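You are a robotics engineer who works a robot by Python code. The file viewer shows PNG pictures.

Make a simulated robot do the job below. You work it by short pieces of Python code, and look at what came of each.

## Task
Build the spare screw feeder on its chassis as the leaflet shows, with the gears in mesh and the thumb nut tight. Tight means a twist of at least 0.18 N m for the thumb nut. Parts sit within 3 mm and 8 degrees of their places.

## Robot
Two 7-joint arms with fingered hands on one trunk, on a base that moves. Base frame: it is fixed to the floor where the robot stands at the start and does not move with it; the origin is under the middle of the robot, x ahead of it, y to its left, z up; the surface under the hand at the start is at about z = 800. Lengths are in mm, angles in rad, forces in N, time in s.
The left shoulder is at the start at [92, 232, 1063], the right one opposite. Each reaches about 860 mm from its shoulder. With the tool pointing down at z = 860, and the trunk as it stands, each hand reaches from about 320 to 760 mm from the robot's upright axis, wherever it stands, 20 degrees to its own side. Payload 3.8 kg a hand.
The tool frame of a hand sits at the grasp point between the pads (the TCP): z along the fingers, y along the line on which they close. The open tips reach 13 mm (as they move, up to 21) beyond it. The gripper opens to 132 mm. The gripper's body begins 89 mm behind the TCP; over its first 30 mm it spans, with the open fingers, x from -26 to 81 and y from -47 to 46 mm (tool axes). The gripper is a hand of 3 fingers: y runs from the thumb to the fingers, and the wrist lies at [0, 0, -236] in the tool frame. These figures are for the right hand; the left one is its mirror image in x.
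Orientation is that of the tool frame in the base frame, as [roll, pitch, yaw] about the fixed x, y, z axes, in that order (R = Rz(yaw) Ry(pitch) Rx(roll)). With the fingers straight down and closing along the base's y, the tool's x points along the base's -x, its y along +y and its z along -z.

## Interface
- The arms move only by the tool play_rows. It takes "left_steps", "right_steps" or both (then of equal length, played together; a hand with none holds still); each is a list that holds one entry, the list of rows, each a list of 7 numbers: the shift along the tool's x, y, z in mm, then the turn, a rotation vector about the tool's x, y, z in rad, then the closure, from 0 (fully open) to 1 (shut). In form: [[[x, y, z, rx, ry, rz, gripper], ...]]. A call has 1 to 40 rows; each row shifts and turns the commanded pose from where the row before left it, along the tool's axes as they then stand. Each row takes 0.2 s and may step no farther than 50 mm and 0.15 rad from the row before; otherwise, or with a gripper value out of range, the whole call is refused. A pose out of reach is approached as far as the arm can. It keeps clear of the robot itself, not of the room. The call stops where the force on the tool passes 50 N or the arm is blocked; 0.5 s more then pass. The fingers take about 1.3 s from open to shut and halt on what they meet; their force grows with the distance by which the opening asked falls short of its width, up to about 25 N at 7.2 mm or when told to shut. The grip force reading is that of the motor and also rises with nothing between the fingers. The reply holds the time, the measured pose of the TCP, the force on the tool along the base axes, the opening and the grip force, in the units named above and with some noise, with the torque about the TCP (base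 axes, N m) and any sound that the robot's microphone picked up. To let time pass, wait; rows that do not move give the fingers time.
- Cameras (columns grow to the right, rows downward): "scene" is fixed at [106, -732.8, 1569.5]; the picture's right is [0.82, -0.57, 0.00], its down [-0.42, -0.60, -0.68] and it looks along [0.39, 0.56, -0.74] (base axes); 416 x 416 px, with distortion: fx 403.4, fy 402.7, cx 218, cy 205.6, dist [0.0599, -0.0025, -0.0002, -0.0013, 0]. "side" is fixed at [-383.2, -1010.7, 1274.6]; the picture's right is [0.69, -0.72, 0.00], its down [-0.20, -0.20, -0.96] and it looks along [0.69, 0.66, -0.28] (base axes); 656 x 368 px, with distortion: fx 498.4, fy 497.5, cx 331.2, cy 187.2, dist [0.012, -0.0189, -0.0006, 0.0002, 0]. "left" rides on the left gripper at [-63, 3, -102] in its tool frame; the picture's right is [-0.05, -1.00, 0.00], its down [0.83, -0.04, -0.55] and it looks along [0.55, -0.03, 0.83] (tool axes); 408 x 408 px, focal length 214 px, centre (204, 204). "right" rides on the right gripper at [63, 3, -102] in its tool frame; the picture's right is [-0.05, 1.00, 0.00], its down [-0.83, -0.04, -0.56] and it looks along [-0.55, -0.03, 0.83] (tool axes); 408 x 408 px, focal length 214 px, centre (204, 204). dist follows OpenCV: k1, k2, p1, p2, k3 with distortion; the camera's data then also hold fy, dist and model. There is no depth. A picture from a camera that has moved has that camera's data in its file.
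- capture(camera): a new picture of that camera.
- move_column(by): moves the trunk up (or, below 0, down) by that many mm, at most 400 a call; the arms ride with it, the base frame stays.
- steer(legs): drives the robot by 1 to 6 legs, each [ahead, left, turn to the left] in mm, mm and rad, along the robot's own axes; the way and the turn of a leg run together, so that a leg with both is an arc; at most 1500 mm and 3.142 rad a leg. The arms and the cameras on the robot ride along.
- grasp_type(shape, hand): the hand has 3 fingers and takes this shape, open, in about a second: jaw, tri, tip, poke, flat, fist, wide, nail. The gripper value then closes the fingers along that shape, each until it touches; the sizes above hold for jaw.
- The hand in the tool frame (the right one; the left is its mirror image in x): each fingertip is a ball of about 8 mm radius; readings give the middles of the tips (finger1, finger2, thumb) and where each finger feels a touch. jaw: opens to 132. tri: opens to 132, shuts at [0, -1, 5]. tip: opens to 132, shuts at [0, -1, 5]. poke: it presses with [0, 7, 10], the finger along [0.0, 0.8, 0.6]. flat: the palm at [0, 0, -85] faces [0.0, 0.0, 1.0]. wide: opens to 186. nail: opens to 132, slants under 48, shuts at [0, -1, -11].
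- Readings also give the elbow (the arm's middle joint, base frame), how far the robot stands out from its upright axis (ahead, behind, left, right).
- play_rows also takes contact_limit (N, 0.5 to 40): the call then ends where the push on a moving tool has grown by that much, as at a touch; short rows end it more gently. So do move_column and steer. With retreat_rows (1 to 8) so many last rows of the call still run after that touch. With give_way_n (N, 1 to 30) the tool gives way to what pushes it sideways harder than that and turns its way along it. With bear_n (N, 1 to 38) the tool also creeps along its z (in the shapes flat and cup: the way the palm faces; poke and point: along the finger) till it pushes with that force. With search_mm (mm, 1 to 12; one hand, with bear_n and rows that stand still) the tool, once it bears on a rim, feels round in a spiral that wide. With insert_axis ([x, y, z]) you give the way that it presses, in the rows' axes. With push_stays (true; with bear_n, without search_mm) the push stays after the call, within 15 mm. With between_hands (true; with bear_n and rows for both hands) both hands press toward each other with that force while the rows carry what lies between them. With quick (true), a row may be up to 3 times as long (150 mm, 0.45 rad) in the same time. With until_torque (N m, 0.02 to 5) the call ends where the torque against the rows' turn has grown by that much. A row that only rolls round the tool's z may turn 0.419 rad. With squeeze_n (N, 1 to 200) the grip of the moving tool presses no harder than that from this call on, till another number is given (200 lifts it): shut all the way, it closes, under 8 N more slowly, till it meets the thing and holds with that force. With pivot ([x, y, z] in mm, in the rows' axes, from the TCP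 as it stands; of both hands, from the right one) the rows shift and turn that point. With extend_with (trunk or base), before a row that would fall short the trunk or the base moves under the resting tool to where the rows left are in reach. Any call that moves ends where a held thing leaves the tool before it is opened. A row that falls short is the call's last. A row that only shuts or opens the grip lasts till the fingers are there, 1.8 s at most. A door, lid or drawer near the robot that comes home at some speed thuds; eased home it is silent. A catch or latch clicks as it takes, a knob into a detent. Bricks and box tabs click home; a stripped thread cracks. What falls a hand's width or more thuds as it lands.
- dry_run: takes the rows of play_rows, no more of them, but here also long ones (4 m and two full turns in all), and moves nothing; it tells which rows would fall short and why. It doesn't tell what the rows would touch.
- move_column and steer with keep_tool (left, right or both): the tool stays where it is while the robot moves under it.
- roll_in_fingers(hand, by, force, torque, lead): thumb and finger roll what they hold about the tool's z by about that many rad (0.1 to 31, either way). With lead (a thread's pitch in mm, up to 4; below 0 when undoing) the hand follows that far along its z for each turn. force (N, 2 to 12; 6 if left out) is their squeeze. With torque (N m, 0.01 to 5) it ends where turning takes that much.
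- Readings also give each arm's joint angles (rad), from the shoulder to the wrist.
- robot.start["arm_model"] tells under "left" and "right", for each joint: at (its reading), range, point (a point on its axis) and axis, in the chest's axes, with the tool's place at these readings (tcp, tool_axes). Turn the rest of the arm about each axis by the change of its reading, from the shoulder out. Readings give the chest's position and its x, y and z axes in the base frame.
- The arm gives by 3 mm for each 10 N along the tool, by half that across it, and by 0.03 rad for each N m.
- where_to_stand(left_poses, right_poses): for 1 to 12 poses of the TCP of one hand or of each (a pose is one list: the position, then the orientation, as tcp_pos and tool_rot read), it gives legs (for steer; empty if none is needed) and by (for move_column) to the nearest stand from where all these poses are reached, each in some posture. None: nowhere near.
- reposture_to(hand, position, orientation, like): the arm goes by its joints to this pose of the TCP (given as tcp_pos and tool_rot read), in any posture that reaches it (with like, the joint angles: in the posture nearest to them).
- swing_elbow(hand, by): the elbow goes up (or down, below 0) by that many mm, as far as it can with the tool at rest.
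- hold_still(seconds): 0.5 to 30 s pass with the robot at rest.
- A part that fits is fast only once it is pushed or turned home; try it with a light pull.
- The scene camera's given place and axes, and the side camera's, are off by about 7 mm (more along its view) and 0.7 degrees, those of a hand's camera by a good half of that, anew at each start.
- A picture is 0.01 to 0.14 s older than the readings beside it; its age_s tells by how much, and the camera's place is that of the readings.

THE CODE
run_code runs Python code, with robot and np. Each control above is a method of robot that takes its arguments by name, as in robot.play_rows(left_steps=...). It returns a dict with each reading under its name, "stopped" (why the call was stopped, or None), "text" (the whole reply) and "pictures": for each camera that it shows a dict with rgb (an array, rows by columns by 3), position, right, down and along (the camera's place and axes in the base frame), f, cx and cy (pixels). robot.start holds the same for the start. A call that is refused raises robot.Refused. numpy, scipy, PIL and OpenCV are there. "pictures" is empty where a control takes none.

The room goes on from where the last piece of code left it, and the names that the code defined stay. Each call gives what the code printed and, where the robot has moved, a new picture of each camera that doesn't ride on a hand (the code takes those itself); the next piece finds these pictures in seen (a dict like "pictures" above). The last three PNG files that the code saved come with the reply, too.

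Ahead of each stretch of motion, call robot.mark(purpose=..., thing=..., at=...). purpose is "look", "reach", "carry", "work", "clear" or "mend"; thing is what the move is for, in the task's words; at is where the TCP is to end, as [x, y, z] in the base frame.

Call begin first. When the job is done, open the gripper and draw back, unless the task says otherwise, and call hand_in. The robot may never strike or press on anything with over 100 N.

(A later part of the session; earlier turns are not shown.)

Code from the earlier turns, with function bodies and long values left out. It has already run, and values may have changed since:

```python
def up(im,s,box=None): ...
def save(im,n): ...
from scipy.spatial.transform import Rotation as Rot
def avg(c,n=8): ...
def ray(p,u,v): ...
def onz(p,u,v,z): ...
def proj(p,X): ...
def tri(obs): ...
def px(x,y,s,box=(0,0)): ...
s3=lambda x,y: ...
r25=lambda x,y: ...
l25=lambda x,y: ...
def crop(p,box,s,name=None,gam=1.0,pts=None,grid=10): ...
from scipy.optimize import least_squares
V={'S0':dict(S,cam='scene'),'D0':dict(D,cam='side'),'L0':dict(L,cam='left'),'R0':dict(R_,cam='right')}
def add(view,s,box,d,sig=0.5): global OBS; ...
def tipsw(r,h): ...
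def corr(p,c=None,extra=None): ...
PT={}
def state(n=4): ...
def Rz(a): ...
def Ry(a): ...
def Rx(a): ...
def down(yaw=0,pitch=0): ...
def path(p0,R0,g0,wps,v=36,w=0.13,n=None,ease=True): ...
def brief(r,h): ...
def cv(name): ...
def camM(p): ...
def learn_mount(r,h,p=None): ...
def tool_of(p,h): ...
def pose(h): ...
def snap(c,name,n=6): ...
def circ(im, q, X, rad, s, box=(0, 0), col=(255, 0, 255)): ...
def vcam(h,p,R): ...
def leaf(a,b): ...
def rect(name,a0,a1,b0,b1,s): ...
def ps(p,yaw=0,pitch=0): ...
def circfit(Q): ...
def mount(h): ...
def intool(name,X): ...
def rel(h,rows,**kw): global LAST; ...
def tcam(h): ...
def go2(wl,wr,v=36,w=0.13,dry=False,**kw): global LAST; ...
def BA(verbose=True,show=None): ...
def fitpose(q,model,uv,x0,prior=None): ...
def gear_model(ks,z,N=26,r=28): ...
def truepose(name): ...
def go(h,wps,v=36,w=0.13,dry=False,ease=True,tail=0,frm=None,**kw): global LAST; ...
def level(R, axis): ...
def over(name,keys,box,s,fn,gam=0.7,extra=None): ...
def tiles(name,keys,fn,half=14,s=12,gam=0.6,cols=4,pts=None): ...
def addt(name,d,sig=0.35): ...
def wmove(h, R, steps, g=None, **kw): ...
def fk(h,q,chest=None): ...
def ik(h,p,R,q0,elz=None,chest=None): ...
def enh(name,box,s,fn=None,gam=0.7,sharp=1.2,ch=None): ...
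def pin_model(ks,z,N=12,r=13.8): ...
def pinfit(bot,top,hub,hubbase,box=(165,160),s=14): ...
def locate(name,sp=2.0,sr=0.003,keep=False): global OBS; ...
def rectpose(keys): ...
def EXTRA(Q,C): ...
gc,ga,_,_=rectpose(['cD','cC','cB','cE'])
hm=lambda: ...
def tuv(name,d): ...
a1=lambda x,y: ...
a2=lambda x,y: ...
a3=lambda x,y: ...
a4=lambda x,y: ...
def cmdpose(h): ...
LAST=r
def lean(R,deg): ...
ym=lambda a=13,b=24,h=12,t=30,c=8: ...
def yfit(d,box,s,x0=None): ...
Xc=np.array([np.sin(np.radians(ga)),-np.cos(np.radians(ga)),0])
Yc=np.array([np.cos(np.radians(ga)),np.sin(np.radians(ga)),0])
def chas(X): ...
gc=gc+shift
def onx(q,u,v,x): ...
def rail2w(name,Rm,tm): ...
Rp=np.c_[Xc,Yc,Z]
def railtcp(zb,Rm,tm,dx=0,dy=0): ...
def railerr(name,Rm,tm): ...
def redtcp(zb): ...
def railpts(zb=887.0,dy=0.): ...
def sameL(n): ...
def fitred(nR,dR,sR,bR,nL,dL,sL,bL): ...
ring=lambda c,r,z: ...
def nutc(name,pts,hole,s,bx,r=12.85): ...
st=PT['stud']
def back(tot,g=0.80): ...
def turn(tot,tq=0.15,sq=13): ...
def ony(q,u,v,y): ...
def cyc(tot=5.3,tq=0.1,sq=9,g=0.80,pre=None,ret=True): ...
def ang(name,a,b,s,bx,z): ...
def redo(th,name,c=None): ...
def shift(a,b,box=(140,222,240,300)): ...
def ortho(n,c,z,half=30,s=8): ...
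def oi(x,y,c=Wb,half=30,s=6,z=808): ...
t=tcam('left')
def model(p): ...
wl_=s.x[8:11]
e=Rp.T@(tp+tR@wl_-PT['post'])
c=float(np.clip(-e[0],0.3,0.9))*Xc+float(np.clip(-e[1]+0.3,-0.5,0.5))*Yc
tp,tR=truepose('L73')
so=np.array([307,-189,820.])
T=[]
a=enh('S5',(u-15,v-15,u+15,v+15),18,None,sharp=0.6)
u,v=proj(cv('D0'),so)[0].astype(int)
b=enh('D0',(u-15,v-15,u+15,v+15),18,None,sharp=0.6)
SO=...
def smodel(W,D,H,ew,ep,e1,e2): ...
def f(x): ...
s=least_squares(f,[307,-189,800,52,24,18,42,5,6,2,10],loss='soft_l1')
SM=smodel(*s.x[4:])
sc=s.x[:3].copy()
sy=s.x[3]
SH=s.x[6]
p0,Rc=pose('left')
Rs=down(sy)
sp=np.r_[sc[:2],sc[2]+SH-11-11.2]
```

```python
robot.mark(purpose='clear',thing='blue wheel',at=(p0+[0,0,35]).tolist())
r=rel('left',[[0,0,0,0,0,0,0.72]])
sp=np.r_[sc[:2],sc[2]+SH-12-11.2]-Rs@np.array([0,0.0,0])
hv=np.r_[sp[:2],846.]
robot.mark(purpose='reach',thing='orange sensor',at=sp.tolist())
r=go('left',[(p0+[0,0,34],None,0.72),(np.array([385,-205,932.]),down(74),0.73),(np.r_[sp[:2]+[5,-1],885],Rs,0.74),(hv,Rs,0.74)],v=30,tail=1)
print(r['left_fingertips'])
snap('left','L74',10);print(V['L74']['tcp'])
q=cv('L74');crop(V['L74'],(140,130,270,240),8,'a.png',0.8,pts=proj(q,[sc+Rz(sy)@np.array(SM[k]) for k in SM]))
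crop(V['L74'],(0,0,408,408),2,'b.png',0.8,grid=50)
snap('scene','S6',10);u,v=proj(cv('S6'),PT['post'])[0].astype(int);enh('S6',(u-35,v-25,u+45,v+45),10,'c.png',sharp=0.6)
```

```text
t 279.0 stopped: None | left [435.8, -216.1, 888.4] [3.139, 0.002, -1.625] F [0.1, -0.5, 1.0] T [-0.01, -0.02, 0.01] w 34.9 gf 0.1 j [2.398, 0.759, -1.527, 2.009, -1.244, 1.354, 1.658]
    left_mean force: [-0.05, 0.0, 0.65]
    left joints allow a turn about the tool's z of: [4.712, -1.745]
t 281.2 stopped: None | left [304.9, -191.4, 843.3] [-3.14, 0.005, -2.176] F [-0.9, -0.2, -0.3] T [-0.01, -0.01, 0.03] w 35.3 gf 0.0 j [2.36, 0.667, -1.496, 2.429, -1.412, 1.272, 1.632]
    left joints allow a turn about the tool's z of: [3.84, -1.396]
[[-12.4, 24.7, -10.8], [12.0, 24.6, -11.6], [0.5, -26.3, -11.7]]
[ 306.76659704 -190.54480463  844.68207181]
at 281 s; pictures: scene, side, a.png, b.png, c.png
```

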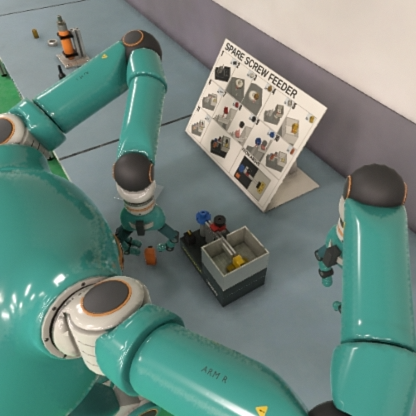

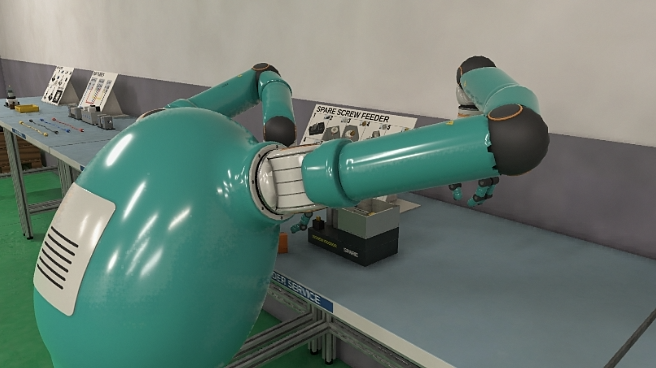

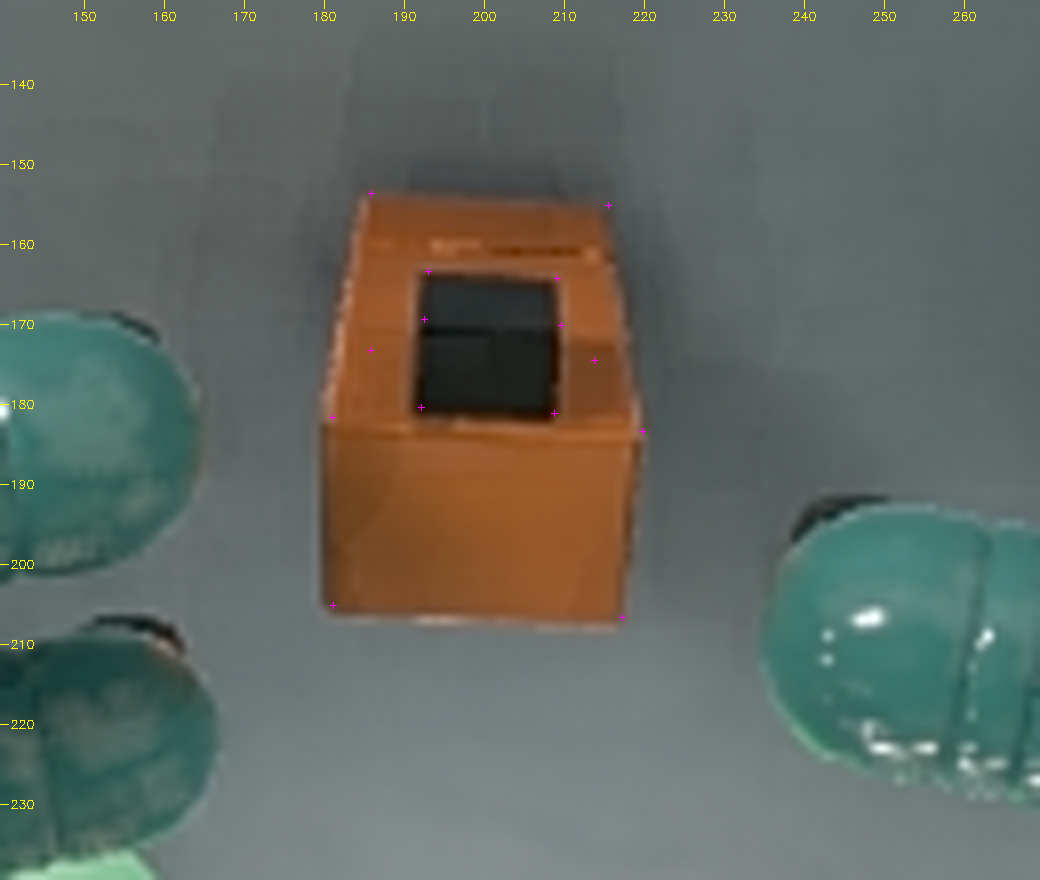

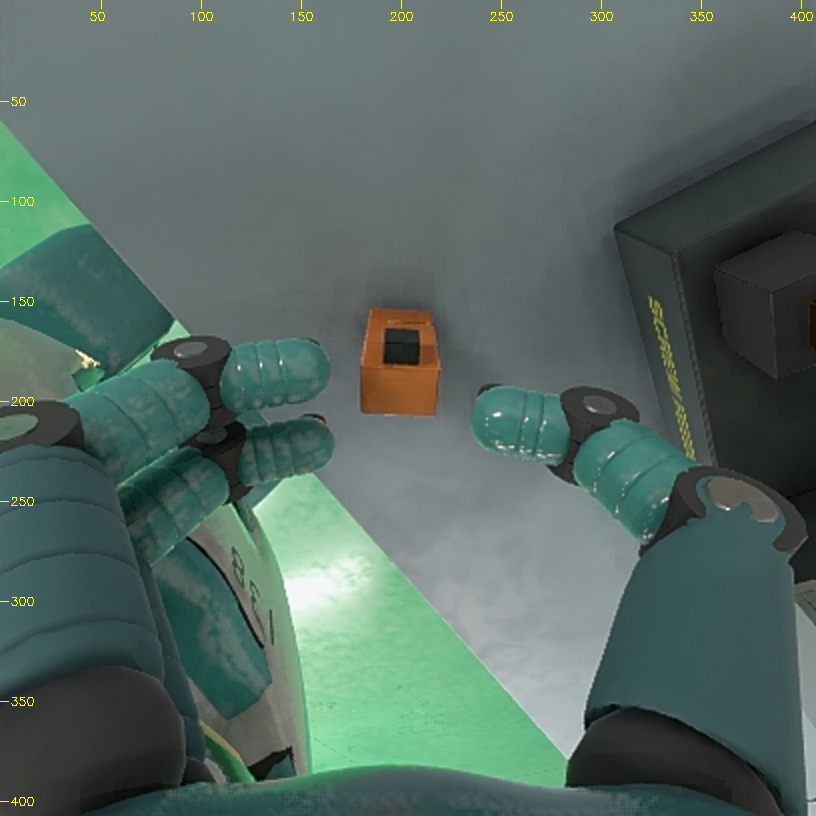

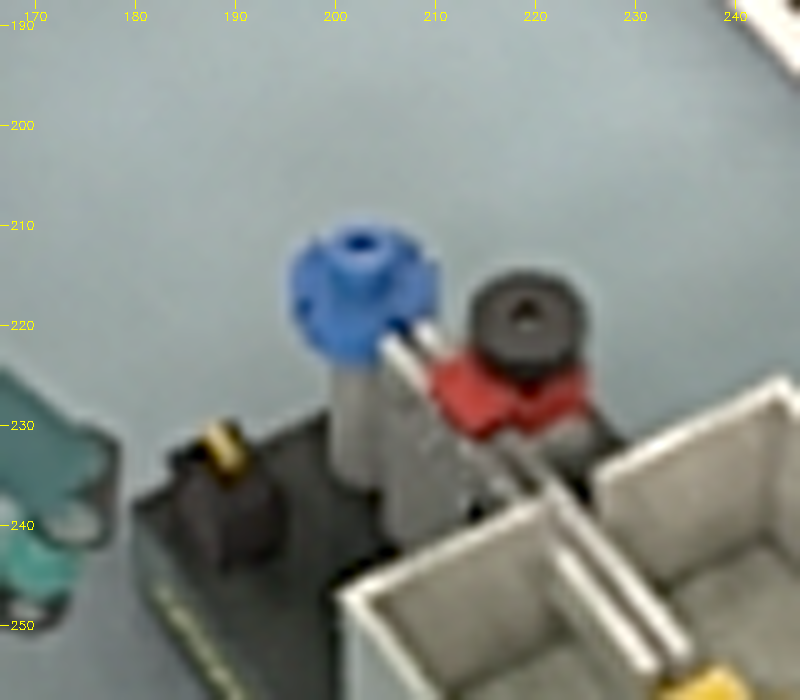

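```python
bx=(140,130);R0s=np.array([[-1.,0,0],[0,1,0],[0,0,-1]])
d={'A':(322,427),'B':(641,440),'C':(621,626),'D':(325,615),'Ab':(364,197),'Bb':(601,208)}
Rq,tq=fitpose(t,[SM[k] for k in d],[px(*d[k],8,bx) for k in d],(R0s,np.array([0,0,45.])),prior=lambda x:np.r_[x[:2]/0.004,(x[5]-45.2)/0.7])
print(np.degrees(Rot.from_matrix(R0s.T@Rq).as_rotvec()).round(1),tq.round(2))
g=0.74;dx,dy=tq[0],tq[1]+0.3
r=rel('left',[[dx/2,dy/2,6,0,0,0,g],[dx/2,dy/2,9,0,0,0,g],[0,0,6.5,0,0,0,g],[0,0,3,0,0,0,g],[0,0,0,0,0,0,g]])
r=rel('left',[[0,0,0,0,0,0,1]],squeeze_n=10)
print(r['left_fingertips'])
snap('left','L75',8)
if len([x for x in (r.get('left_touch') or []) if x])==3:
    robot.mark(purpose='carry',thing='orange sensor',at=[306,-190.5,835])
    r=rel('left',[[0,0,-3,0,0,0,1],[0,0,-5,0,0,0,1],[0,0,-7,0,0,0,1]])
    print(r['left_fingertips'])
snap('left','L76',10);print(V['L76']['tcp'])
save(np.hstack([enh(n,(165,155,235,245),9,None,gam=0.7,sharp=0.6) for n in('L75','L76')]),'a.png')
```

```text
res [0.2, 0.1, -0.5, -0.0, -0.3, -0.1, 0.2, 0.0, 0.1, 0.0, 0.3, -0.1] sd [0.2 0.2 0.5] [0.31 0.16 0.56]
[0.1 0.  0.2] [ 0.4   0.84 44.56]
t 282.3 stopped: None | left [304.2, -191.5, 820.8] [-3.138, 0.005, -2.174] F [0.4, 0.4, 0.1] T [-0.01, 0.01, -0.01] w 35.3 gf 0.0 j [2.347, 0.642, -1.55, 2.438, -1.478, 1.244, 1.663]
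    left joints allow a turn about the tool's z of: [3.491, -1.571]
t 283.9 stopped: None | left [304.3, -191.5, 821.0] [-3.138, 0.005, -2.174] F [-0.1, 0.3, -0.6] T [-0.05, 0.0, -0.04] w 17.0 gf 10.1 j [2.349, 0.642, -1.548, 2.438, -1.478, 1.244, 1.663]
    left_mean force: [-0.1, 0.21, 0.1]
    left_touch: [[-7.9, 10.5, -11.2], [7.8, 10.1, -8.7], [-0.2, -12.1, -12.3]]
    left joints allow a turn about the tool's z of: [3.491, -1.571]
[[-11.2, 14.5, -11.5], [11.7, 15.2, -10.5], [0.5, -18.7, -13.9]]
t 284.8 stopped: None | left [303.7, -190.5, 836.0] [-3.137, 0.005, -2.174] F [0.2, -0.5, -0.9] T [0.02, -0.02, -0.02] w 15.1 gf 10.3 j [2.372, 0.661, -1.511, 2.438, -1.424, 1.258, 1.646]
    left_touch: [[-8.3, 9.0, -10.2], [7.8, 8.9, -7.9], [0.0, -12.2, -12.1]]
    left joints allow a turn about the tool's z of: [3.491, -1.396]
[[-11.7, 14.3, -10.9], [11.8, 14.0, -11.0], [0.1, -18.2, -12.4]]
[ 305.23149202 -190.3894446   835.15691758]
at 285 s; pictures: scene, side, a.png
```

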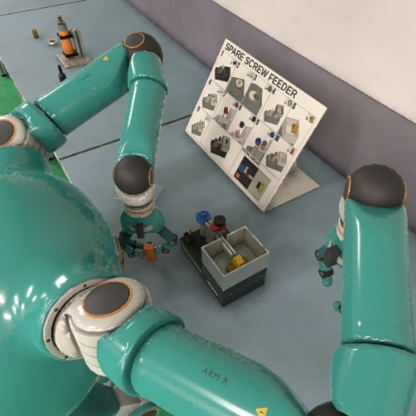

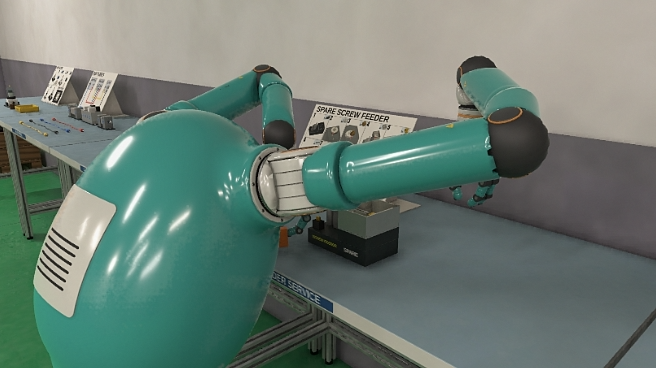

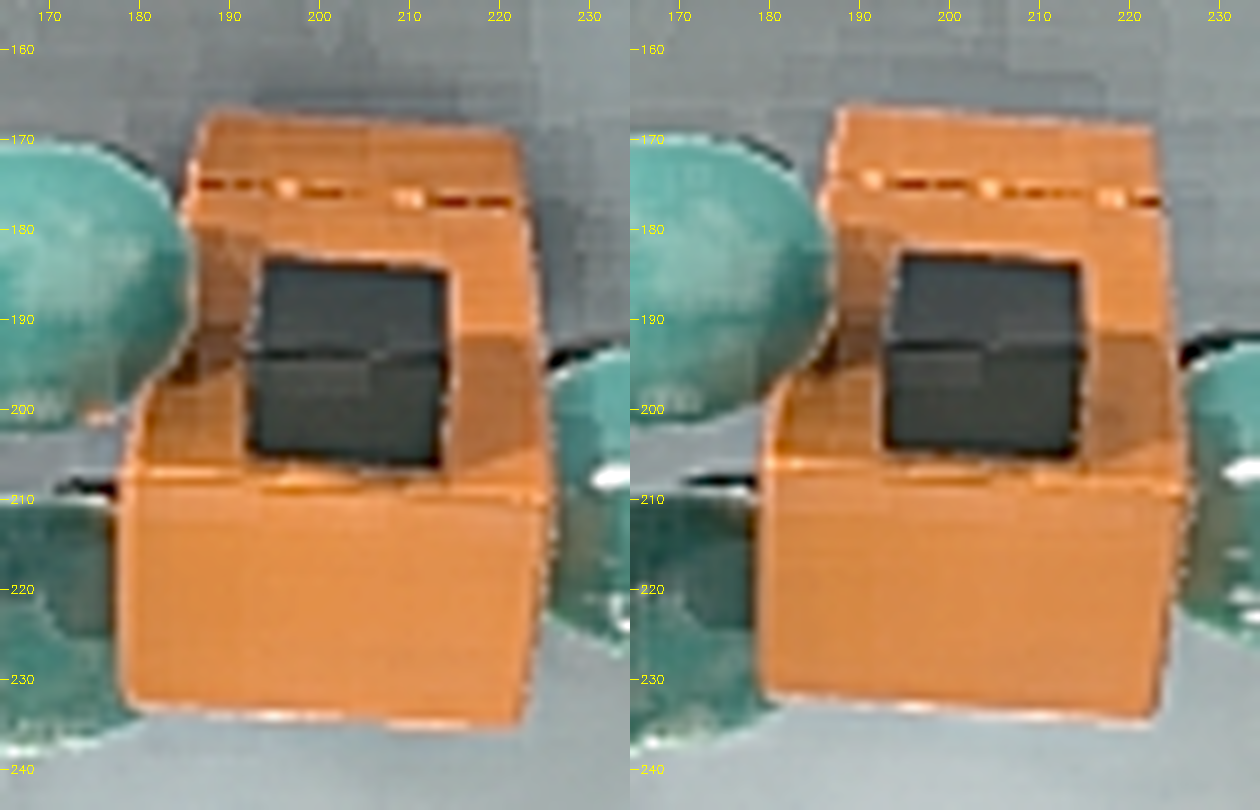

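```python
d76={'A':(763-630,462),'B':(1190-630,490),'C':(1155-630,722),'D':(760-630,699),'Ab':(842-630,106),'Bb':(1153-630,127),'e6':(902-630,252),'e4':(1081-630,262),'e1':(883-630,452),'e2':(1078-630,462)}
SO['L74']=((140,130),None)
def f(x):
    M=smodel(*x[4:11]);R=Rz(x[3]);r=[]
    for n,(b_,F) in SO.items():
        if F: r+=list((proj(cv(n),[x[:3]+R@np.array(M[k]) for k in F])-[px(*F[k],7,b_) for k in F]).ravel()/0.6)
    R1=R0s@Rz(x[14]);r+=list((proj(t,[x[11:14]+R1@np.array(M[k]) for k in d])-[px(*d[k],8,(140,130)) for k in d]).ravel()/0.3)
    R2=R0s@Rot.from_rotvec(x[18:21]).as_matrix();r+=list((proj(t,[x[15:18]+R2@np.array(M[k]) for k in d76])-[px(*d76[k],9,(165,155)) for k in d76]).ravel()/0.3)
    r+=[(x[13]-45.0)/0.7,(x[13]-x[17]-23.8)/0.7,x[18]/0.02,x[19]/0.02]
    return r
s=least_squares(f,[306.3,-190.6,799,55,21.4,15.4,44,4.6,6.6,2.2,10.5,0.4,0.8,44.6,0,0,-1,21,0,0,0],loss='soft_l1');print(s.x[:18].round(2),np.degrees(s.x[18:]).round(2),np.abs(s.fun).max())
SM=smodel(*s.x[4:11]);Rq=R0s@Rot.from_rotvec(s.x[18:21]).as_matrix();tq=s.x[15:18].copy()
KC=gc-126.9*Xc-37.7*Yc;Rsn=Rz(ga)
def sentcp(zb):
    o=np.r_[KC[:2],zb];Rt=Rsn@Rq.T;return o-Rt@tq,Rt
pT,RT=sentcp(877);print(pT,Rot.from_matrix(RT).as_euler('xyz',degrees=True))
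p0,Rc=pose('left')
wps=[(np.array([310,-191,872.]),down(48),1),(np.array([355,-203,906.]),down(18),1),(pT+[-6,1,5],RT,1),(pT,RT,1)]
go('left',wps,v=28,w=0.12,dry=True)
```

```text
[ 306.27 -190.57  798.85   55.27   21.48   15.44   44.01    4.76    6.76
    1.77   10.55    0.39    0.75   44.57    0.26   -0.5    -2.44   20.61] [-2.03 -0.15 -0.59] 2.8038318772373456
[ 397.86766018 -213.34210739  897.6885057 ] [177.97245861  -0.14020098 177.65250796]
10 every row is in reach
left fingertips at the last pose, as now bent (base frame): [[410.0, -201.0, 909.0], [386.0, -200.0, 909.0], [397.0, -233.0, 909.0]]
at 285 s; pictures: scene, side
```

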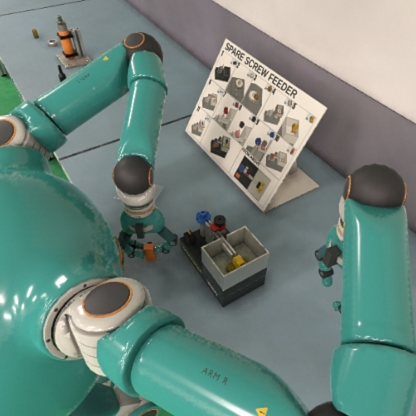

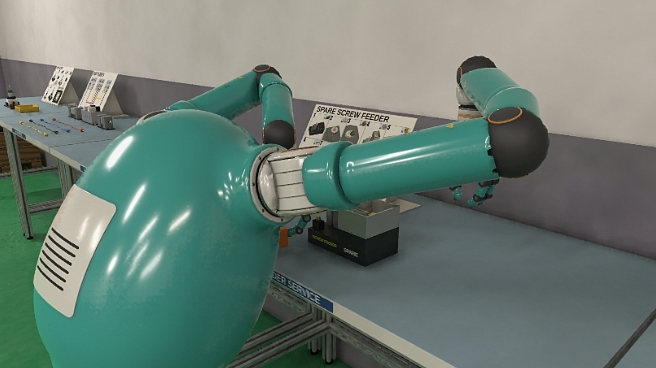

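```python
robot.mark(purpose='carry',thing='orange sensor',at=pT.tolist())
r=go('left',wps,v=28,w=0.12,tail=1)
snap('left','L77',10);print(V['L77']['tcp'])
over('L77',['post','H1','H4','blk2','blk','cF','cH','cG','sock1','sock2','sock3','sock4','key1','key2'],(0,0,408,408),2.5,'a.png',gam=0.6)
enh('L77',(165,125,245,245),9,'b.png',gam=0.55,sharp=0.6)
snap('side','D10',12);u,v=proj(cv('D10'),PT['key1'])[0].astype(int);print(u,v);enh('D10',(u-25,v-25,u+25,v+25),16,'c.png',sharp=0.6)
```

```text
t 287.2 stopped: None | left [398.5, -213.4, 898.7] [3.106, -0.008, 3.091] F [-0.8, -0.5, -0.3] T [0.04, 0.01, -0.01] w 15.2 gf 10.4 j [2.288, 0.712, -1.349, 2.089, -1.288, 1.51, 0.25]
    left_touch: [[-8.3, 8.3, -10.2], [8.2, 8.8, -7.9], [0.1, -13.7, -11.9]]
    left joints allow a turn about the tool's z of: [3.316, -3.142]
[ 399.53807002 -213.19877697  896.73135393]
316 215
at 287 s; pictures: scene, side, a.png, b.png, c.png
```

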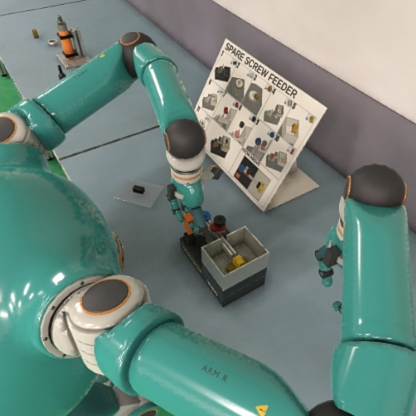

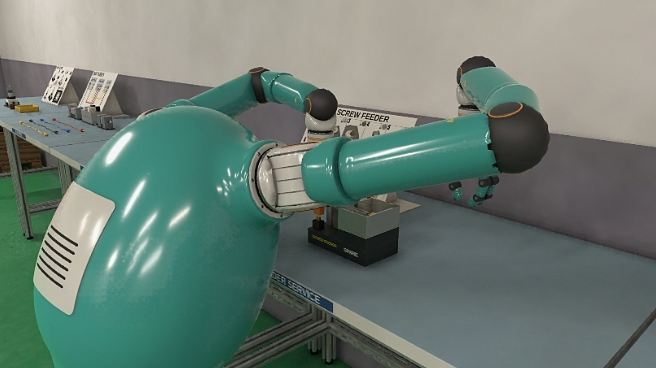

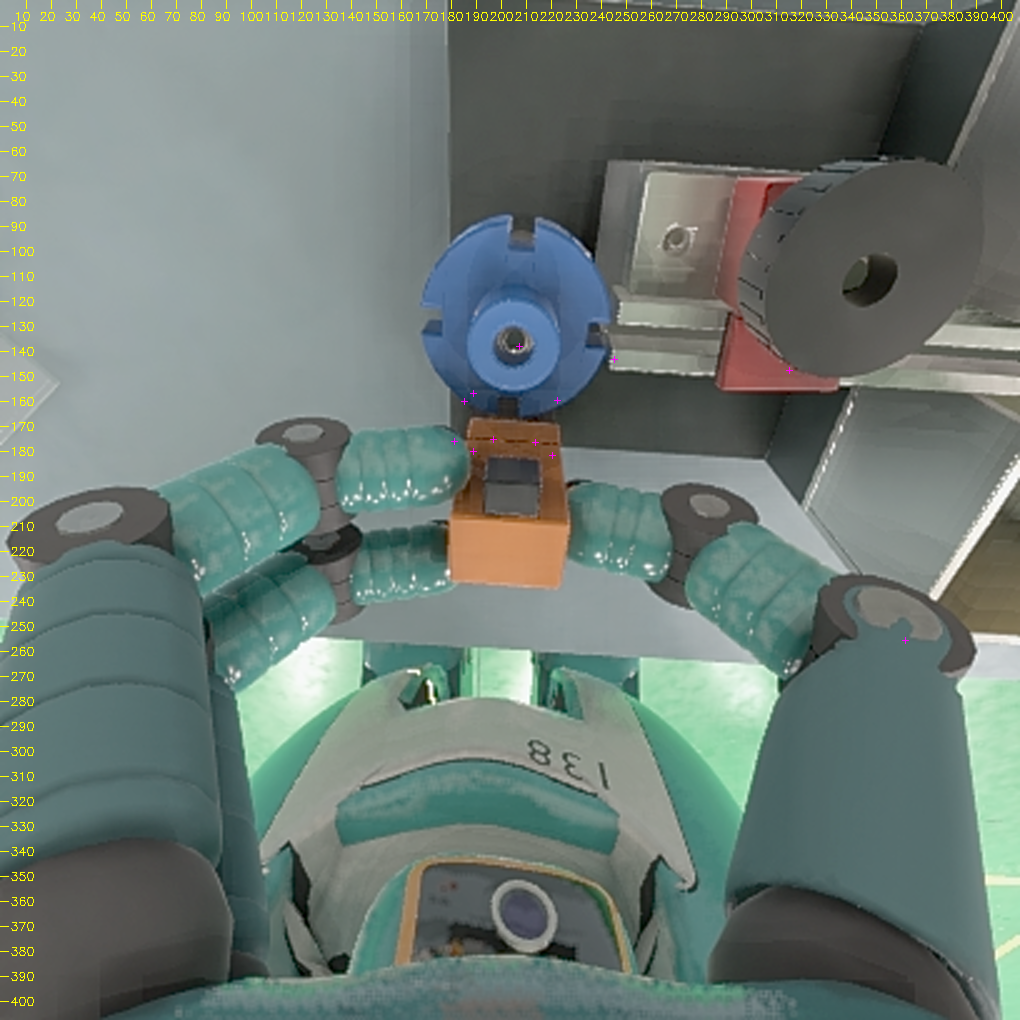

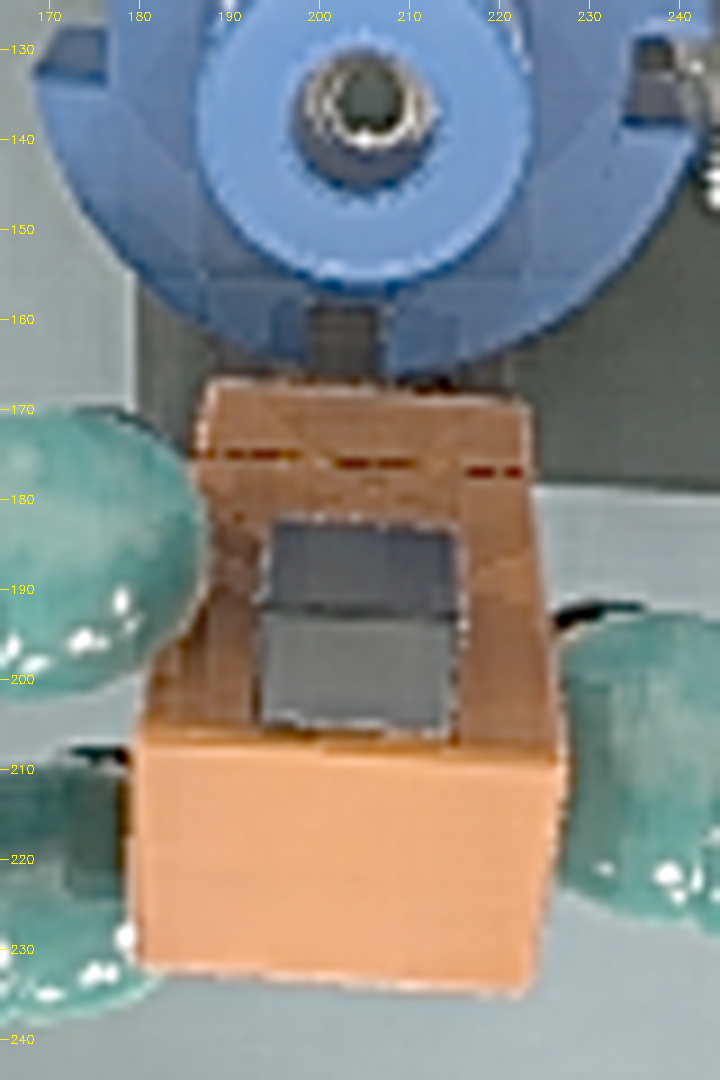

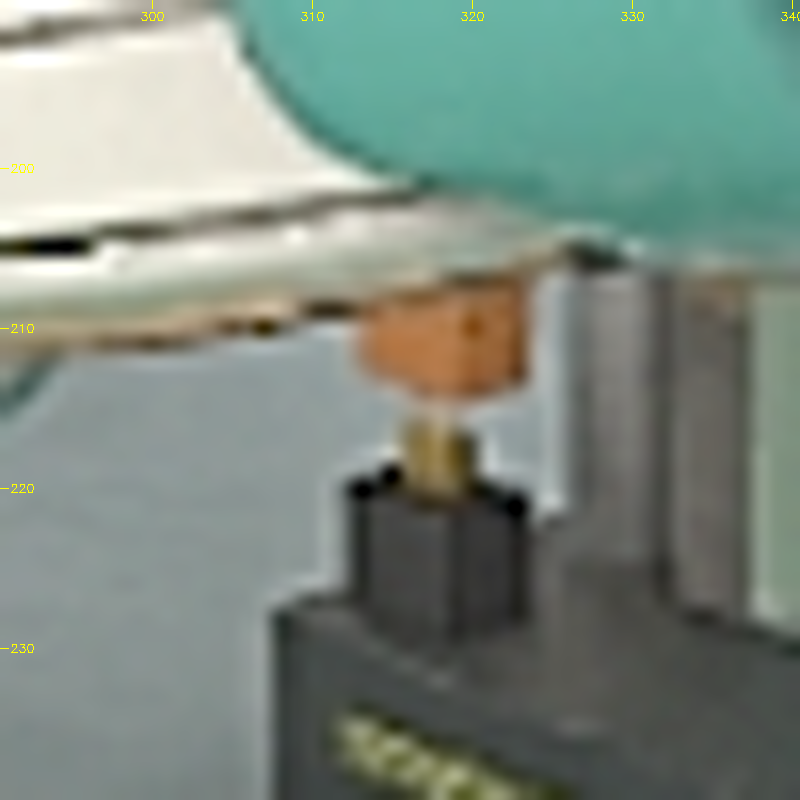

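```python
PT['nuth']=np.r_[st[:2],924.1]
PT['dE']=np.r_[PT['cE'][:2],839.1];PT['dD']=np.r_[PT['cD'][:2],839.1];PT['blk3b']=np.r_[PT['blk3'][:2],839.1]
tiles('L77',['post','spin','blk3','blk3b','nuth','cE','dE','dD'],'a.png',half=14,s=10,gam=0.6)
enh('L77',(170,0,320,190),6,'b.png',gam=0.55,sharp=0.6)
```

```text
at 287 s; pictures: a.png, b.png
```

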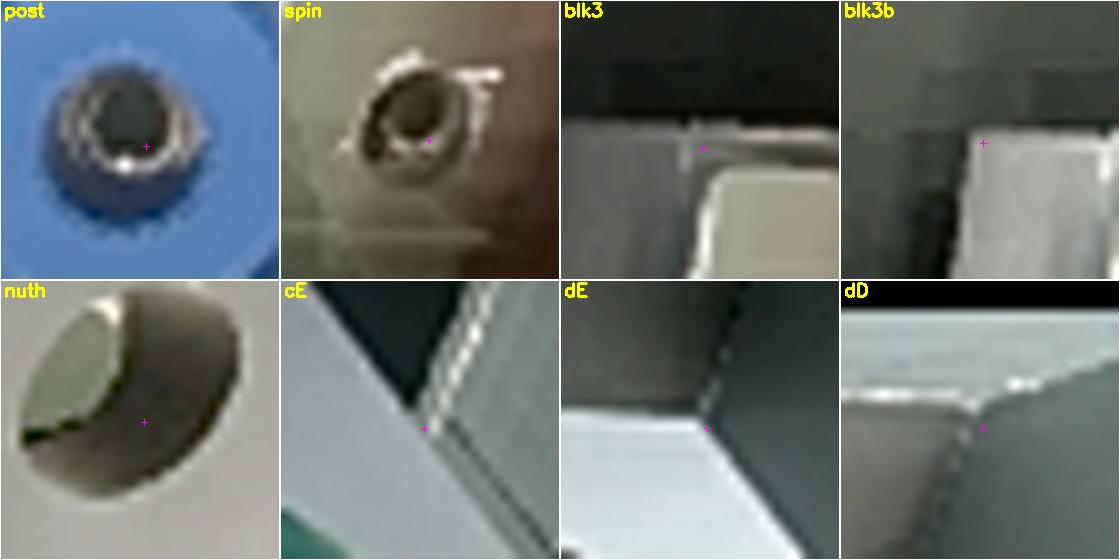

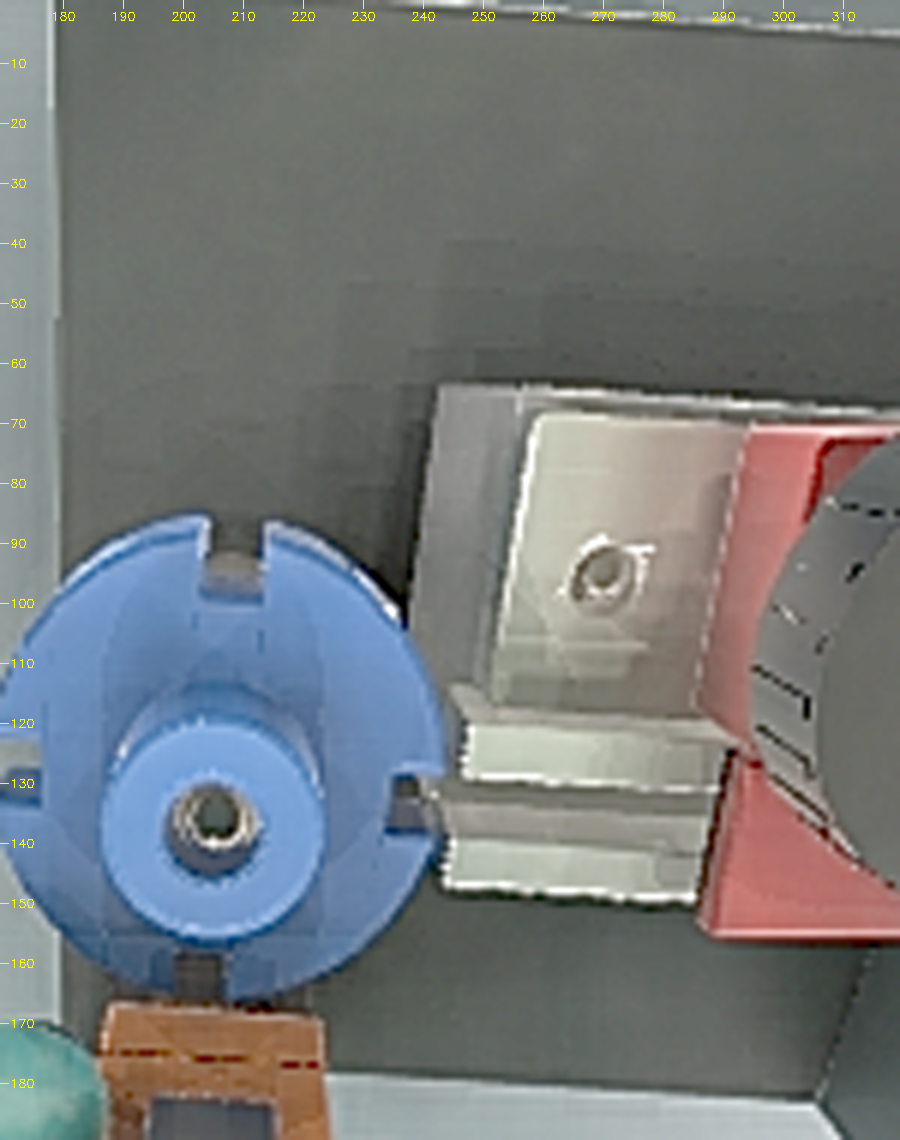

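```python
addt('L77',{'post':(132,120),'spin':(414,112),'blk3':(686,128),'blk3b':(973,130),'nuth':(131,392),'cE':(416,414),'dE':(700,419),'dD':(976,409)})
locate('L77');tp,tR=truepose('L77')
d77={'A':(141,738),'B':(567,768),'C':(533,995),'D':(137,972),'Ab':(209,379),'Bb':(528,402),'e6':(272,520),'e4':(455,530),'e1':(259,720),'e2':(452,731)}
def fitsen(dd,s_,b_):
    def f(x):
        R2=R0s@Rot.from_rotvec(x[3:]).as_matrix()
        return np.r_[(proj(t,[x[:3]+R2@np.array(SM[k]) for k in dd])-[px(*dd[k],s_,b_) for k in dd]).ravel()/0.3,(x[2]-20.6)/0.5]
    s=least_squares(f,np.r_[tq,0,0,0],loss='soft_l1');print(s.x[:3].round(2),np.degrees(s.x[3:]).round(2),np.abs(s.fun).max().round(1))
    return R0s@Rot.from_rotvec(s.x[3:]).as_matrix(),s.x[:3]
Rq,tq=fitsen(d77,9,(165,125))
w=tp+tR@tq;print('bottom centre rel key',(Rp.T@(w-np.r_[KC[:2],869.2])).round(2),'rot',np.degrees(Rot.from_matrix(Rsn.T@tR@Rq).as_rotvec()).round(2))
print('socket sides seen',[chas(onz(cv('L77'),*px(x,y,9,(165,125)),859.3)) for x,y in[(205,360),(515,370)]])
print('clamp',ang('L77',(705,938),(900,941),6,(170,0),909.5)[0],ang('L77',(708,930),(742,760),6,(170,0),909.5)[0],ang('L77',(697,715),(750,425),6,(170,0),896)[0],'rail',ang('L77',(440,888),(695,903),6,(170,0),902.5)[0])
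```

```text
L77 offs [ 0.03 -0.   -0.02] [-0.88 -0.67  0.28] {'post': [-0.1, 0.3], 'spin': [0.2, 0.5], 'blk3': [0.4, -0.4], 'blk3b': [0.1, -0.3], 'nuth': [-0.2, -0.1], 'cE': [0.1, 0.3], 'dE': [0.0, -0.1], 'dD': [-0.3, -0.0]}
[-0.43 -2.46 20.16] [-1.65  0.28 -0.48] 2.9
bottom centre rel key [0.52 0.64 7.58] rot [ 0.35  0.69 -0.27]
socket sides seen [array([-139.04,  -35.47,   -8.55]), array([-114.85,  -34.66,   -8.55])]
clamp 2.9 4.6 4.3 rail 0.3
at 287 s; pictures: none, as the robot has not moved
```

```python
c=-0.5*Xc-0.55*Yc
robot.mark(purpose='carry',thing='orange sensor',at=(tp+c-[0,0,18]).tolist())
r=wmove('left',tR,[c+[0,0,-3]]+[[0,0,-2]]*9,contact_limit=4)
snap('left','L78',10);print(V['L78']['tcp'])
enh('L78',(165,125,245,245),9,'b.png',gam=0.55,sharp=0.6)
snap('side','D11',12);enh('D11',(291,190,341,240),16,'c.png',sharp=0.6)
```

```text
t 289.2 stopped: stopped in row 7 (left hand): the force on the tool changed by as much as was asked; the commanded pose now lies on the row's line, as far along as the tool got | left [396.7, -213.2, 887.0] [3.106, -0.006, 3.095] F [0.6, -0.7, -1.5] T [-0.03, 0.01, 0.01] w 15.5 gf 10.8 j [2.271, 0.707, -1.363, 2.101, -1.314, 1.496, 0.264]
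    left_touch: [[-8.0, 8.9, -8.4], [7.0, 8.6, -6.8], [0.4, -12.7, -11.0]]
    left joints allow a turn about the tool's z of: [3.316, -3.142]
    stopped in row 7 (left hand): the force on the tool changed by as much as was asked; the commanded pose now lies on the row's line, as far along as the tool got
[ 397.92718332 -213.75691073  885.5293538 ]
at 289 s; pictures: scene, side, b.png, c.png
```

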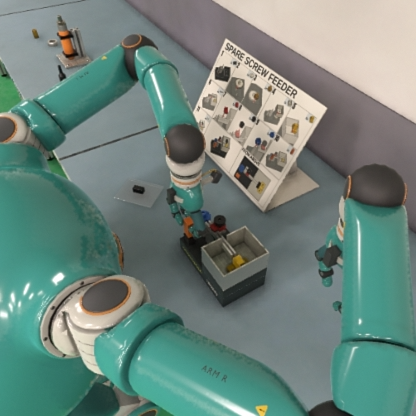

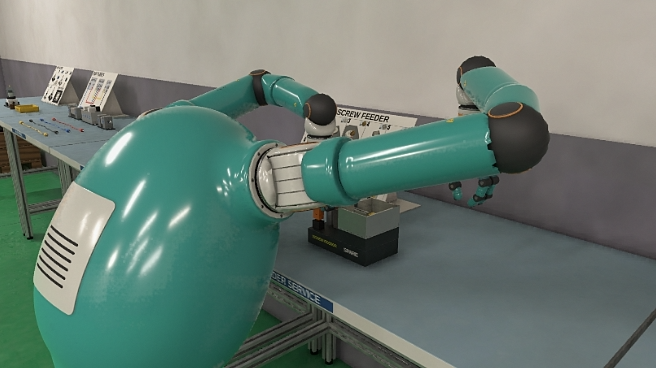

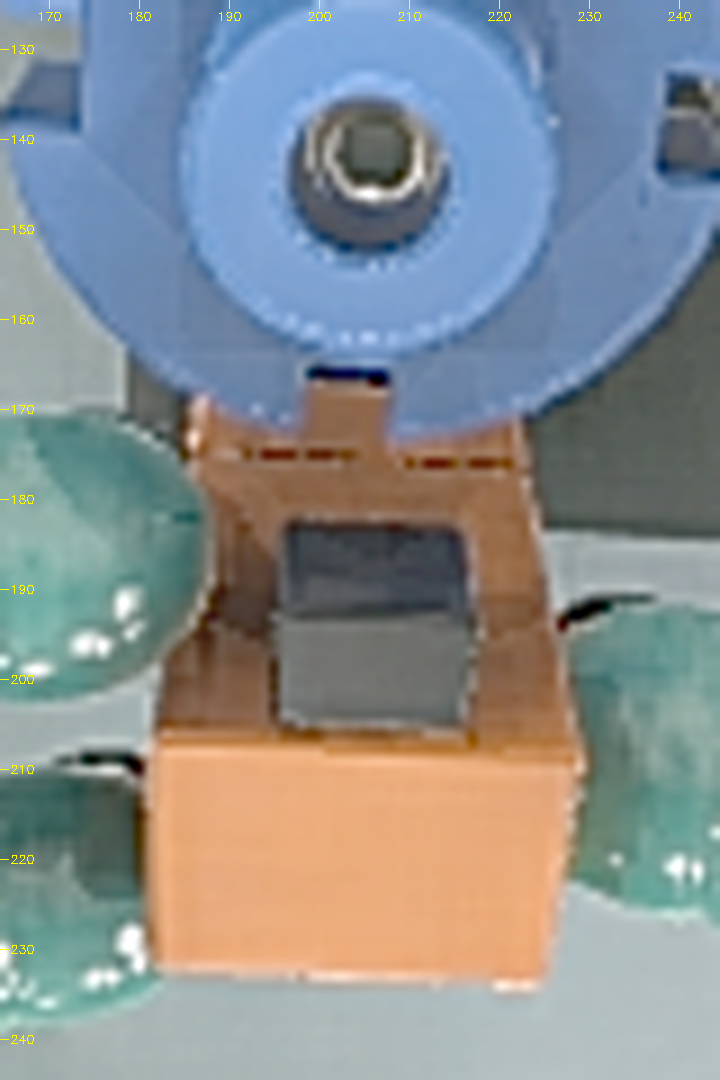

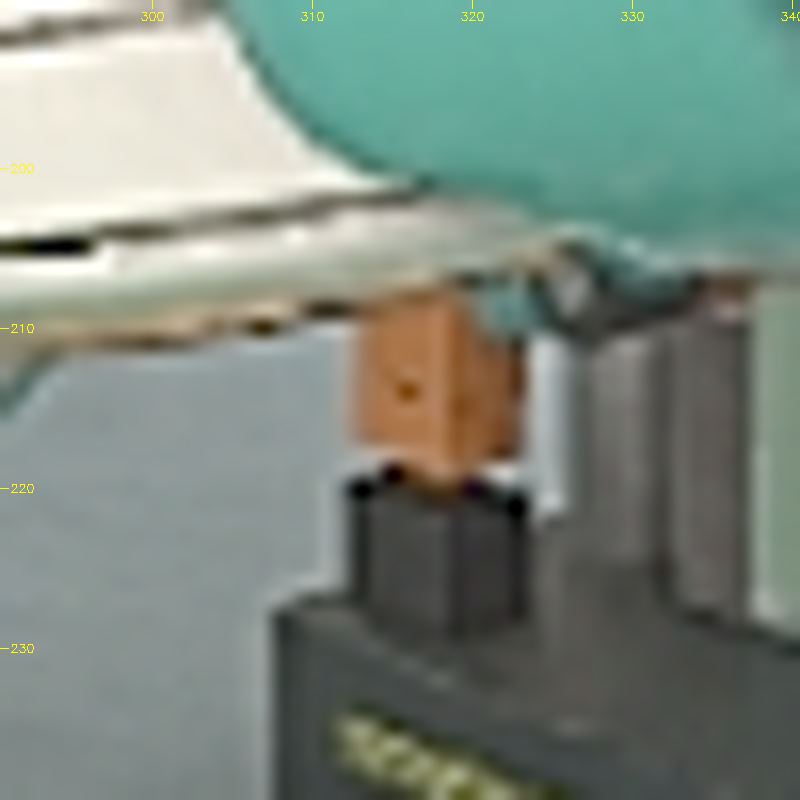

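```python
tiles('L78',['post','spin','blk3','blk3b','nuth','cE','dE','dD'],'a.png',half=14,s=10,gam=0.6)
d78={'A':(157,738),'B':(583,764),'C':(547,991),'D':(153,972),'e6':(286,520),'e4':(468,527),'e1':(274,722),'e2':(466,731)}
# seam line at 10 mm as a tilt cue
print(LAST['left_fingertips'],cmdpose('left')[0])
save(np.hstack([enh(n,(175,158,235,240),10,None,gam=0.6,sharp=0.6) for n in('L77','L78')]),'b.png')
```

```text
[[-11.7, 14.3, -10.9], [11.8, 14.0, -11.0], [-0.2, -20.0, -10.9]] [ 397.10834564 -213.72329542  887.31376914]
at 289 s; pictures: scene, side, a.png, b.png
```

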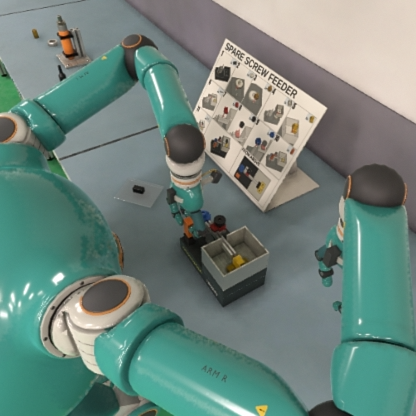

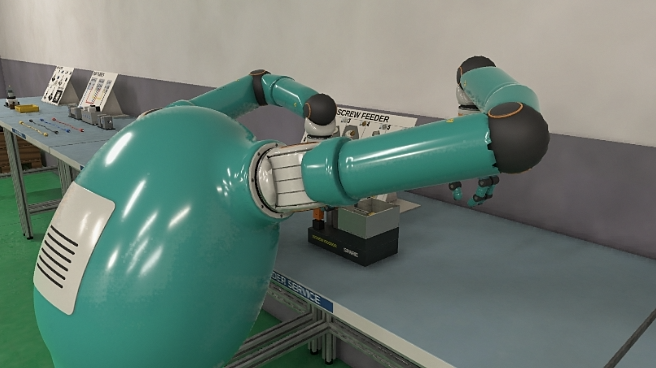

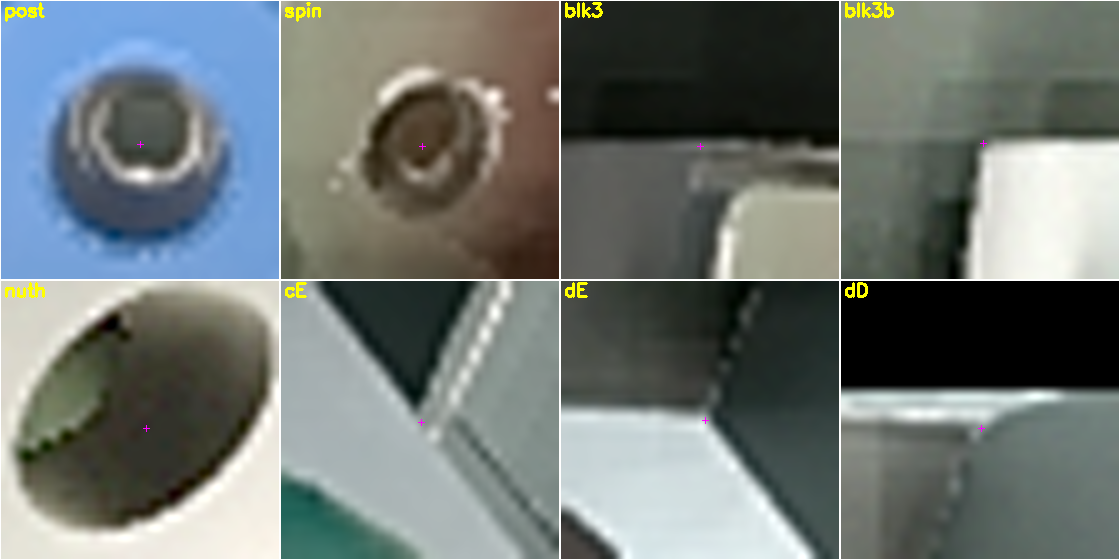

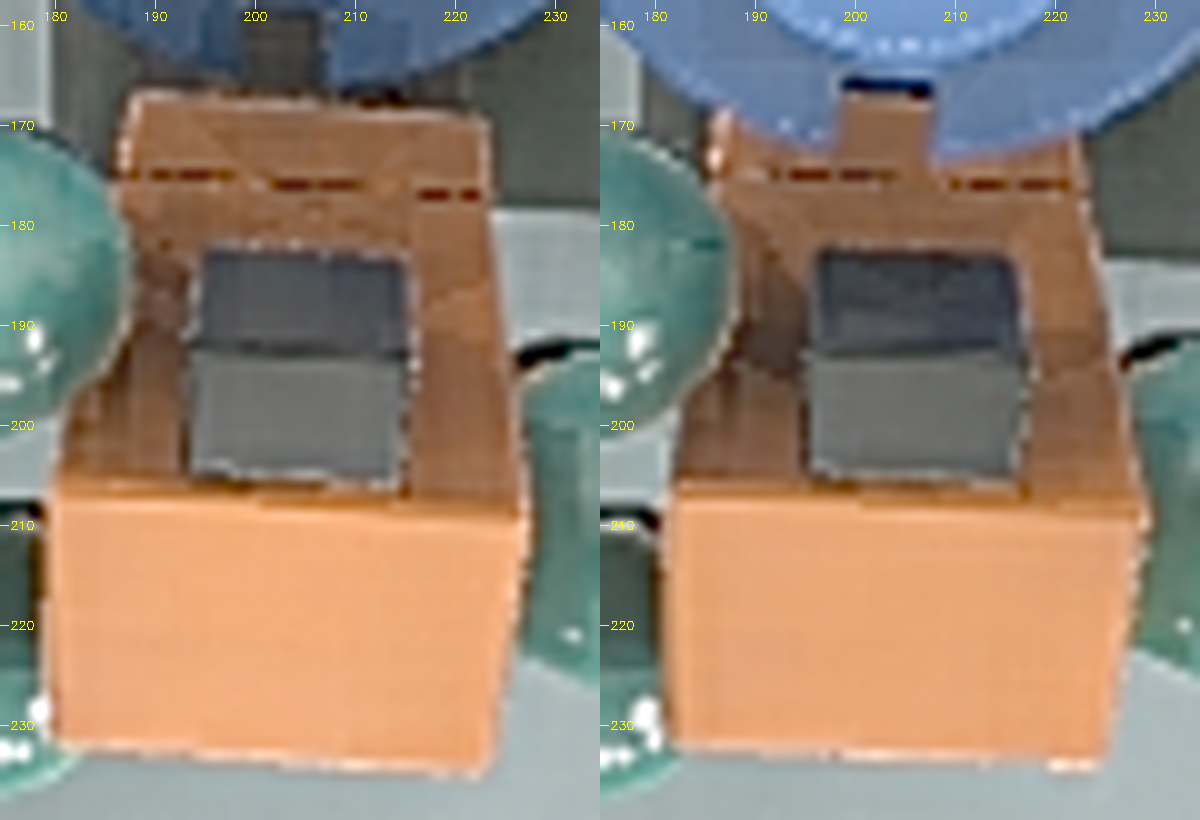

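```python
addt('L78',{'post':(146,128),'spin':(424,136),'blk3':(695,141),'blk3b':(980,141),'nuth':(144,406),'cE':(420,412),'dE':(706,413),'dD':(976,426)})
locate('L78');tp,tR=truepose('L78')
print('free-grip bottom centre rel key',(Rp.T@(tp+tR@tq-np.r_[KC[:2],869.2])).round(2))
d78.update({'Ab':(197,377),'Bb':(512,395)})
R2,t2=fitsen(d78,9,(165,125));print('actual',(Rp.T@(tp+tR@t2-np.r_[KC[:2],869.2])).round(2),np.degrees(Rot.from_matrix(Rsn.T@tR@R2).as_rotvec()).round(2))
robot.mark(purpose='work',thing='orange sensor',at=(tp-[0,0,7]).tolist())
r=wmove('left',tR,[[0,0,-1.5]]*7,contact_limit=12,squeeze_n=16)
print(r['left_fingertips'])
snap('left','L79',10);print(V['L79']['tcp'])
enh('L79',(165,125,245,245),9,'b.png',gam=0.55,sharp=0.6)
snap('side','D12',12);enh('D12',(291,190,341,240),16,'c.png',sharp=0.6)
```

```text
L78 offs [0.13 0.01 0.07] [-0.25  0.18  0.54] {'post': [-0.1, 0.2], 'spin': [-0.2, -0.1], 'blk3': [0.5, -0.4], 'blk3b': [0.3, -0.1], 'nuth': [-0.2, 0.2], 'cE': [0.2, 0.1], 'dE': [-0.1, 0.1], 'dD': [-0.3, -0.1]}
free-grip bottom centre rel key [ 0.33 -0.31 -3.36]
[-0.65 -1.6  20.37] [ 0.6  -0.06 -1.09] 2.5
actual [-0.54 -0.11 -3.54] [ 2.48  0.26 -0.84]
t 291.0 stopped: None | left [397.2, -213.5, 881.1] [3.108, -0.005, 3.093] F [-0.2, 0.6, 7.8] T [-0.01, 0.03, 0.03] w 15.8 gf 15.8 j [2.258, 0.705, -1.372, 2.108, -1.332, 1.489, 0.267]
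    left_touch: [[-7.9, 8.7, -6.6], [6.8, 9.6, -5.3], [-0.3, -12.8, -9.7]]
    left joints allow a turn about the tool's z of: [3.316, -3.142]
    heard: snap
[[-11.7, 14.3, -10.9], [11.8, 14.0, -11.0], [0.1, -19.1, -12.5]]
[ 398.45114331 -212.953953    879.84860555]
at 291 s; pictures: scene, side, b.png, c.png
```

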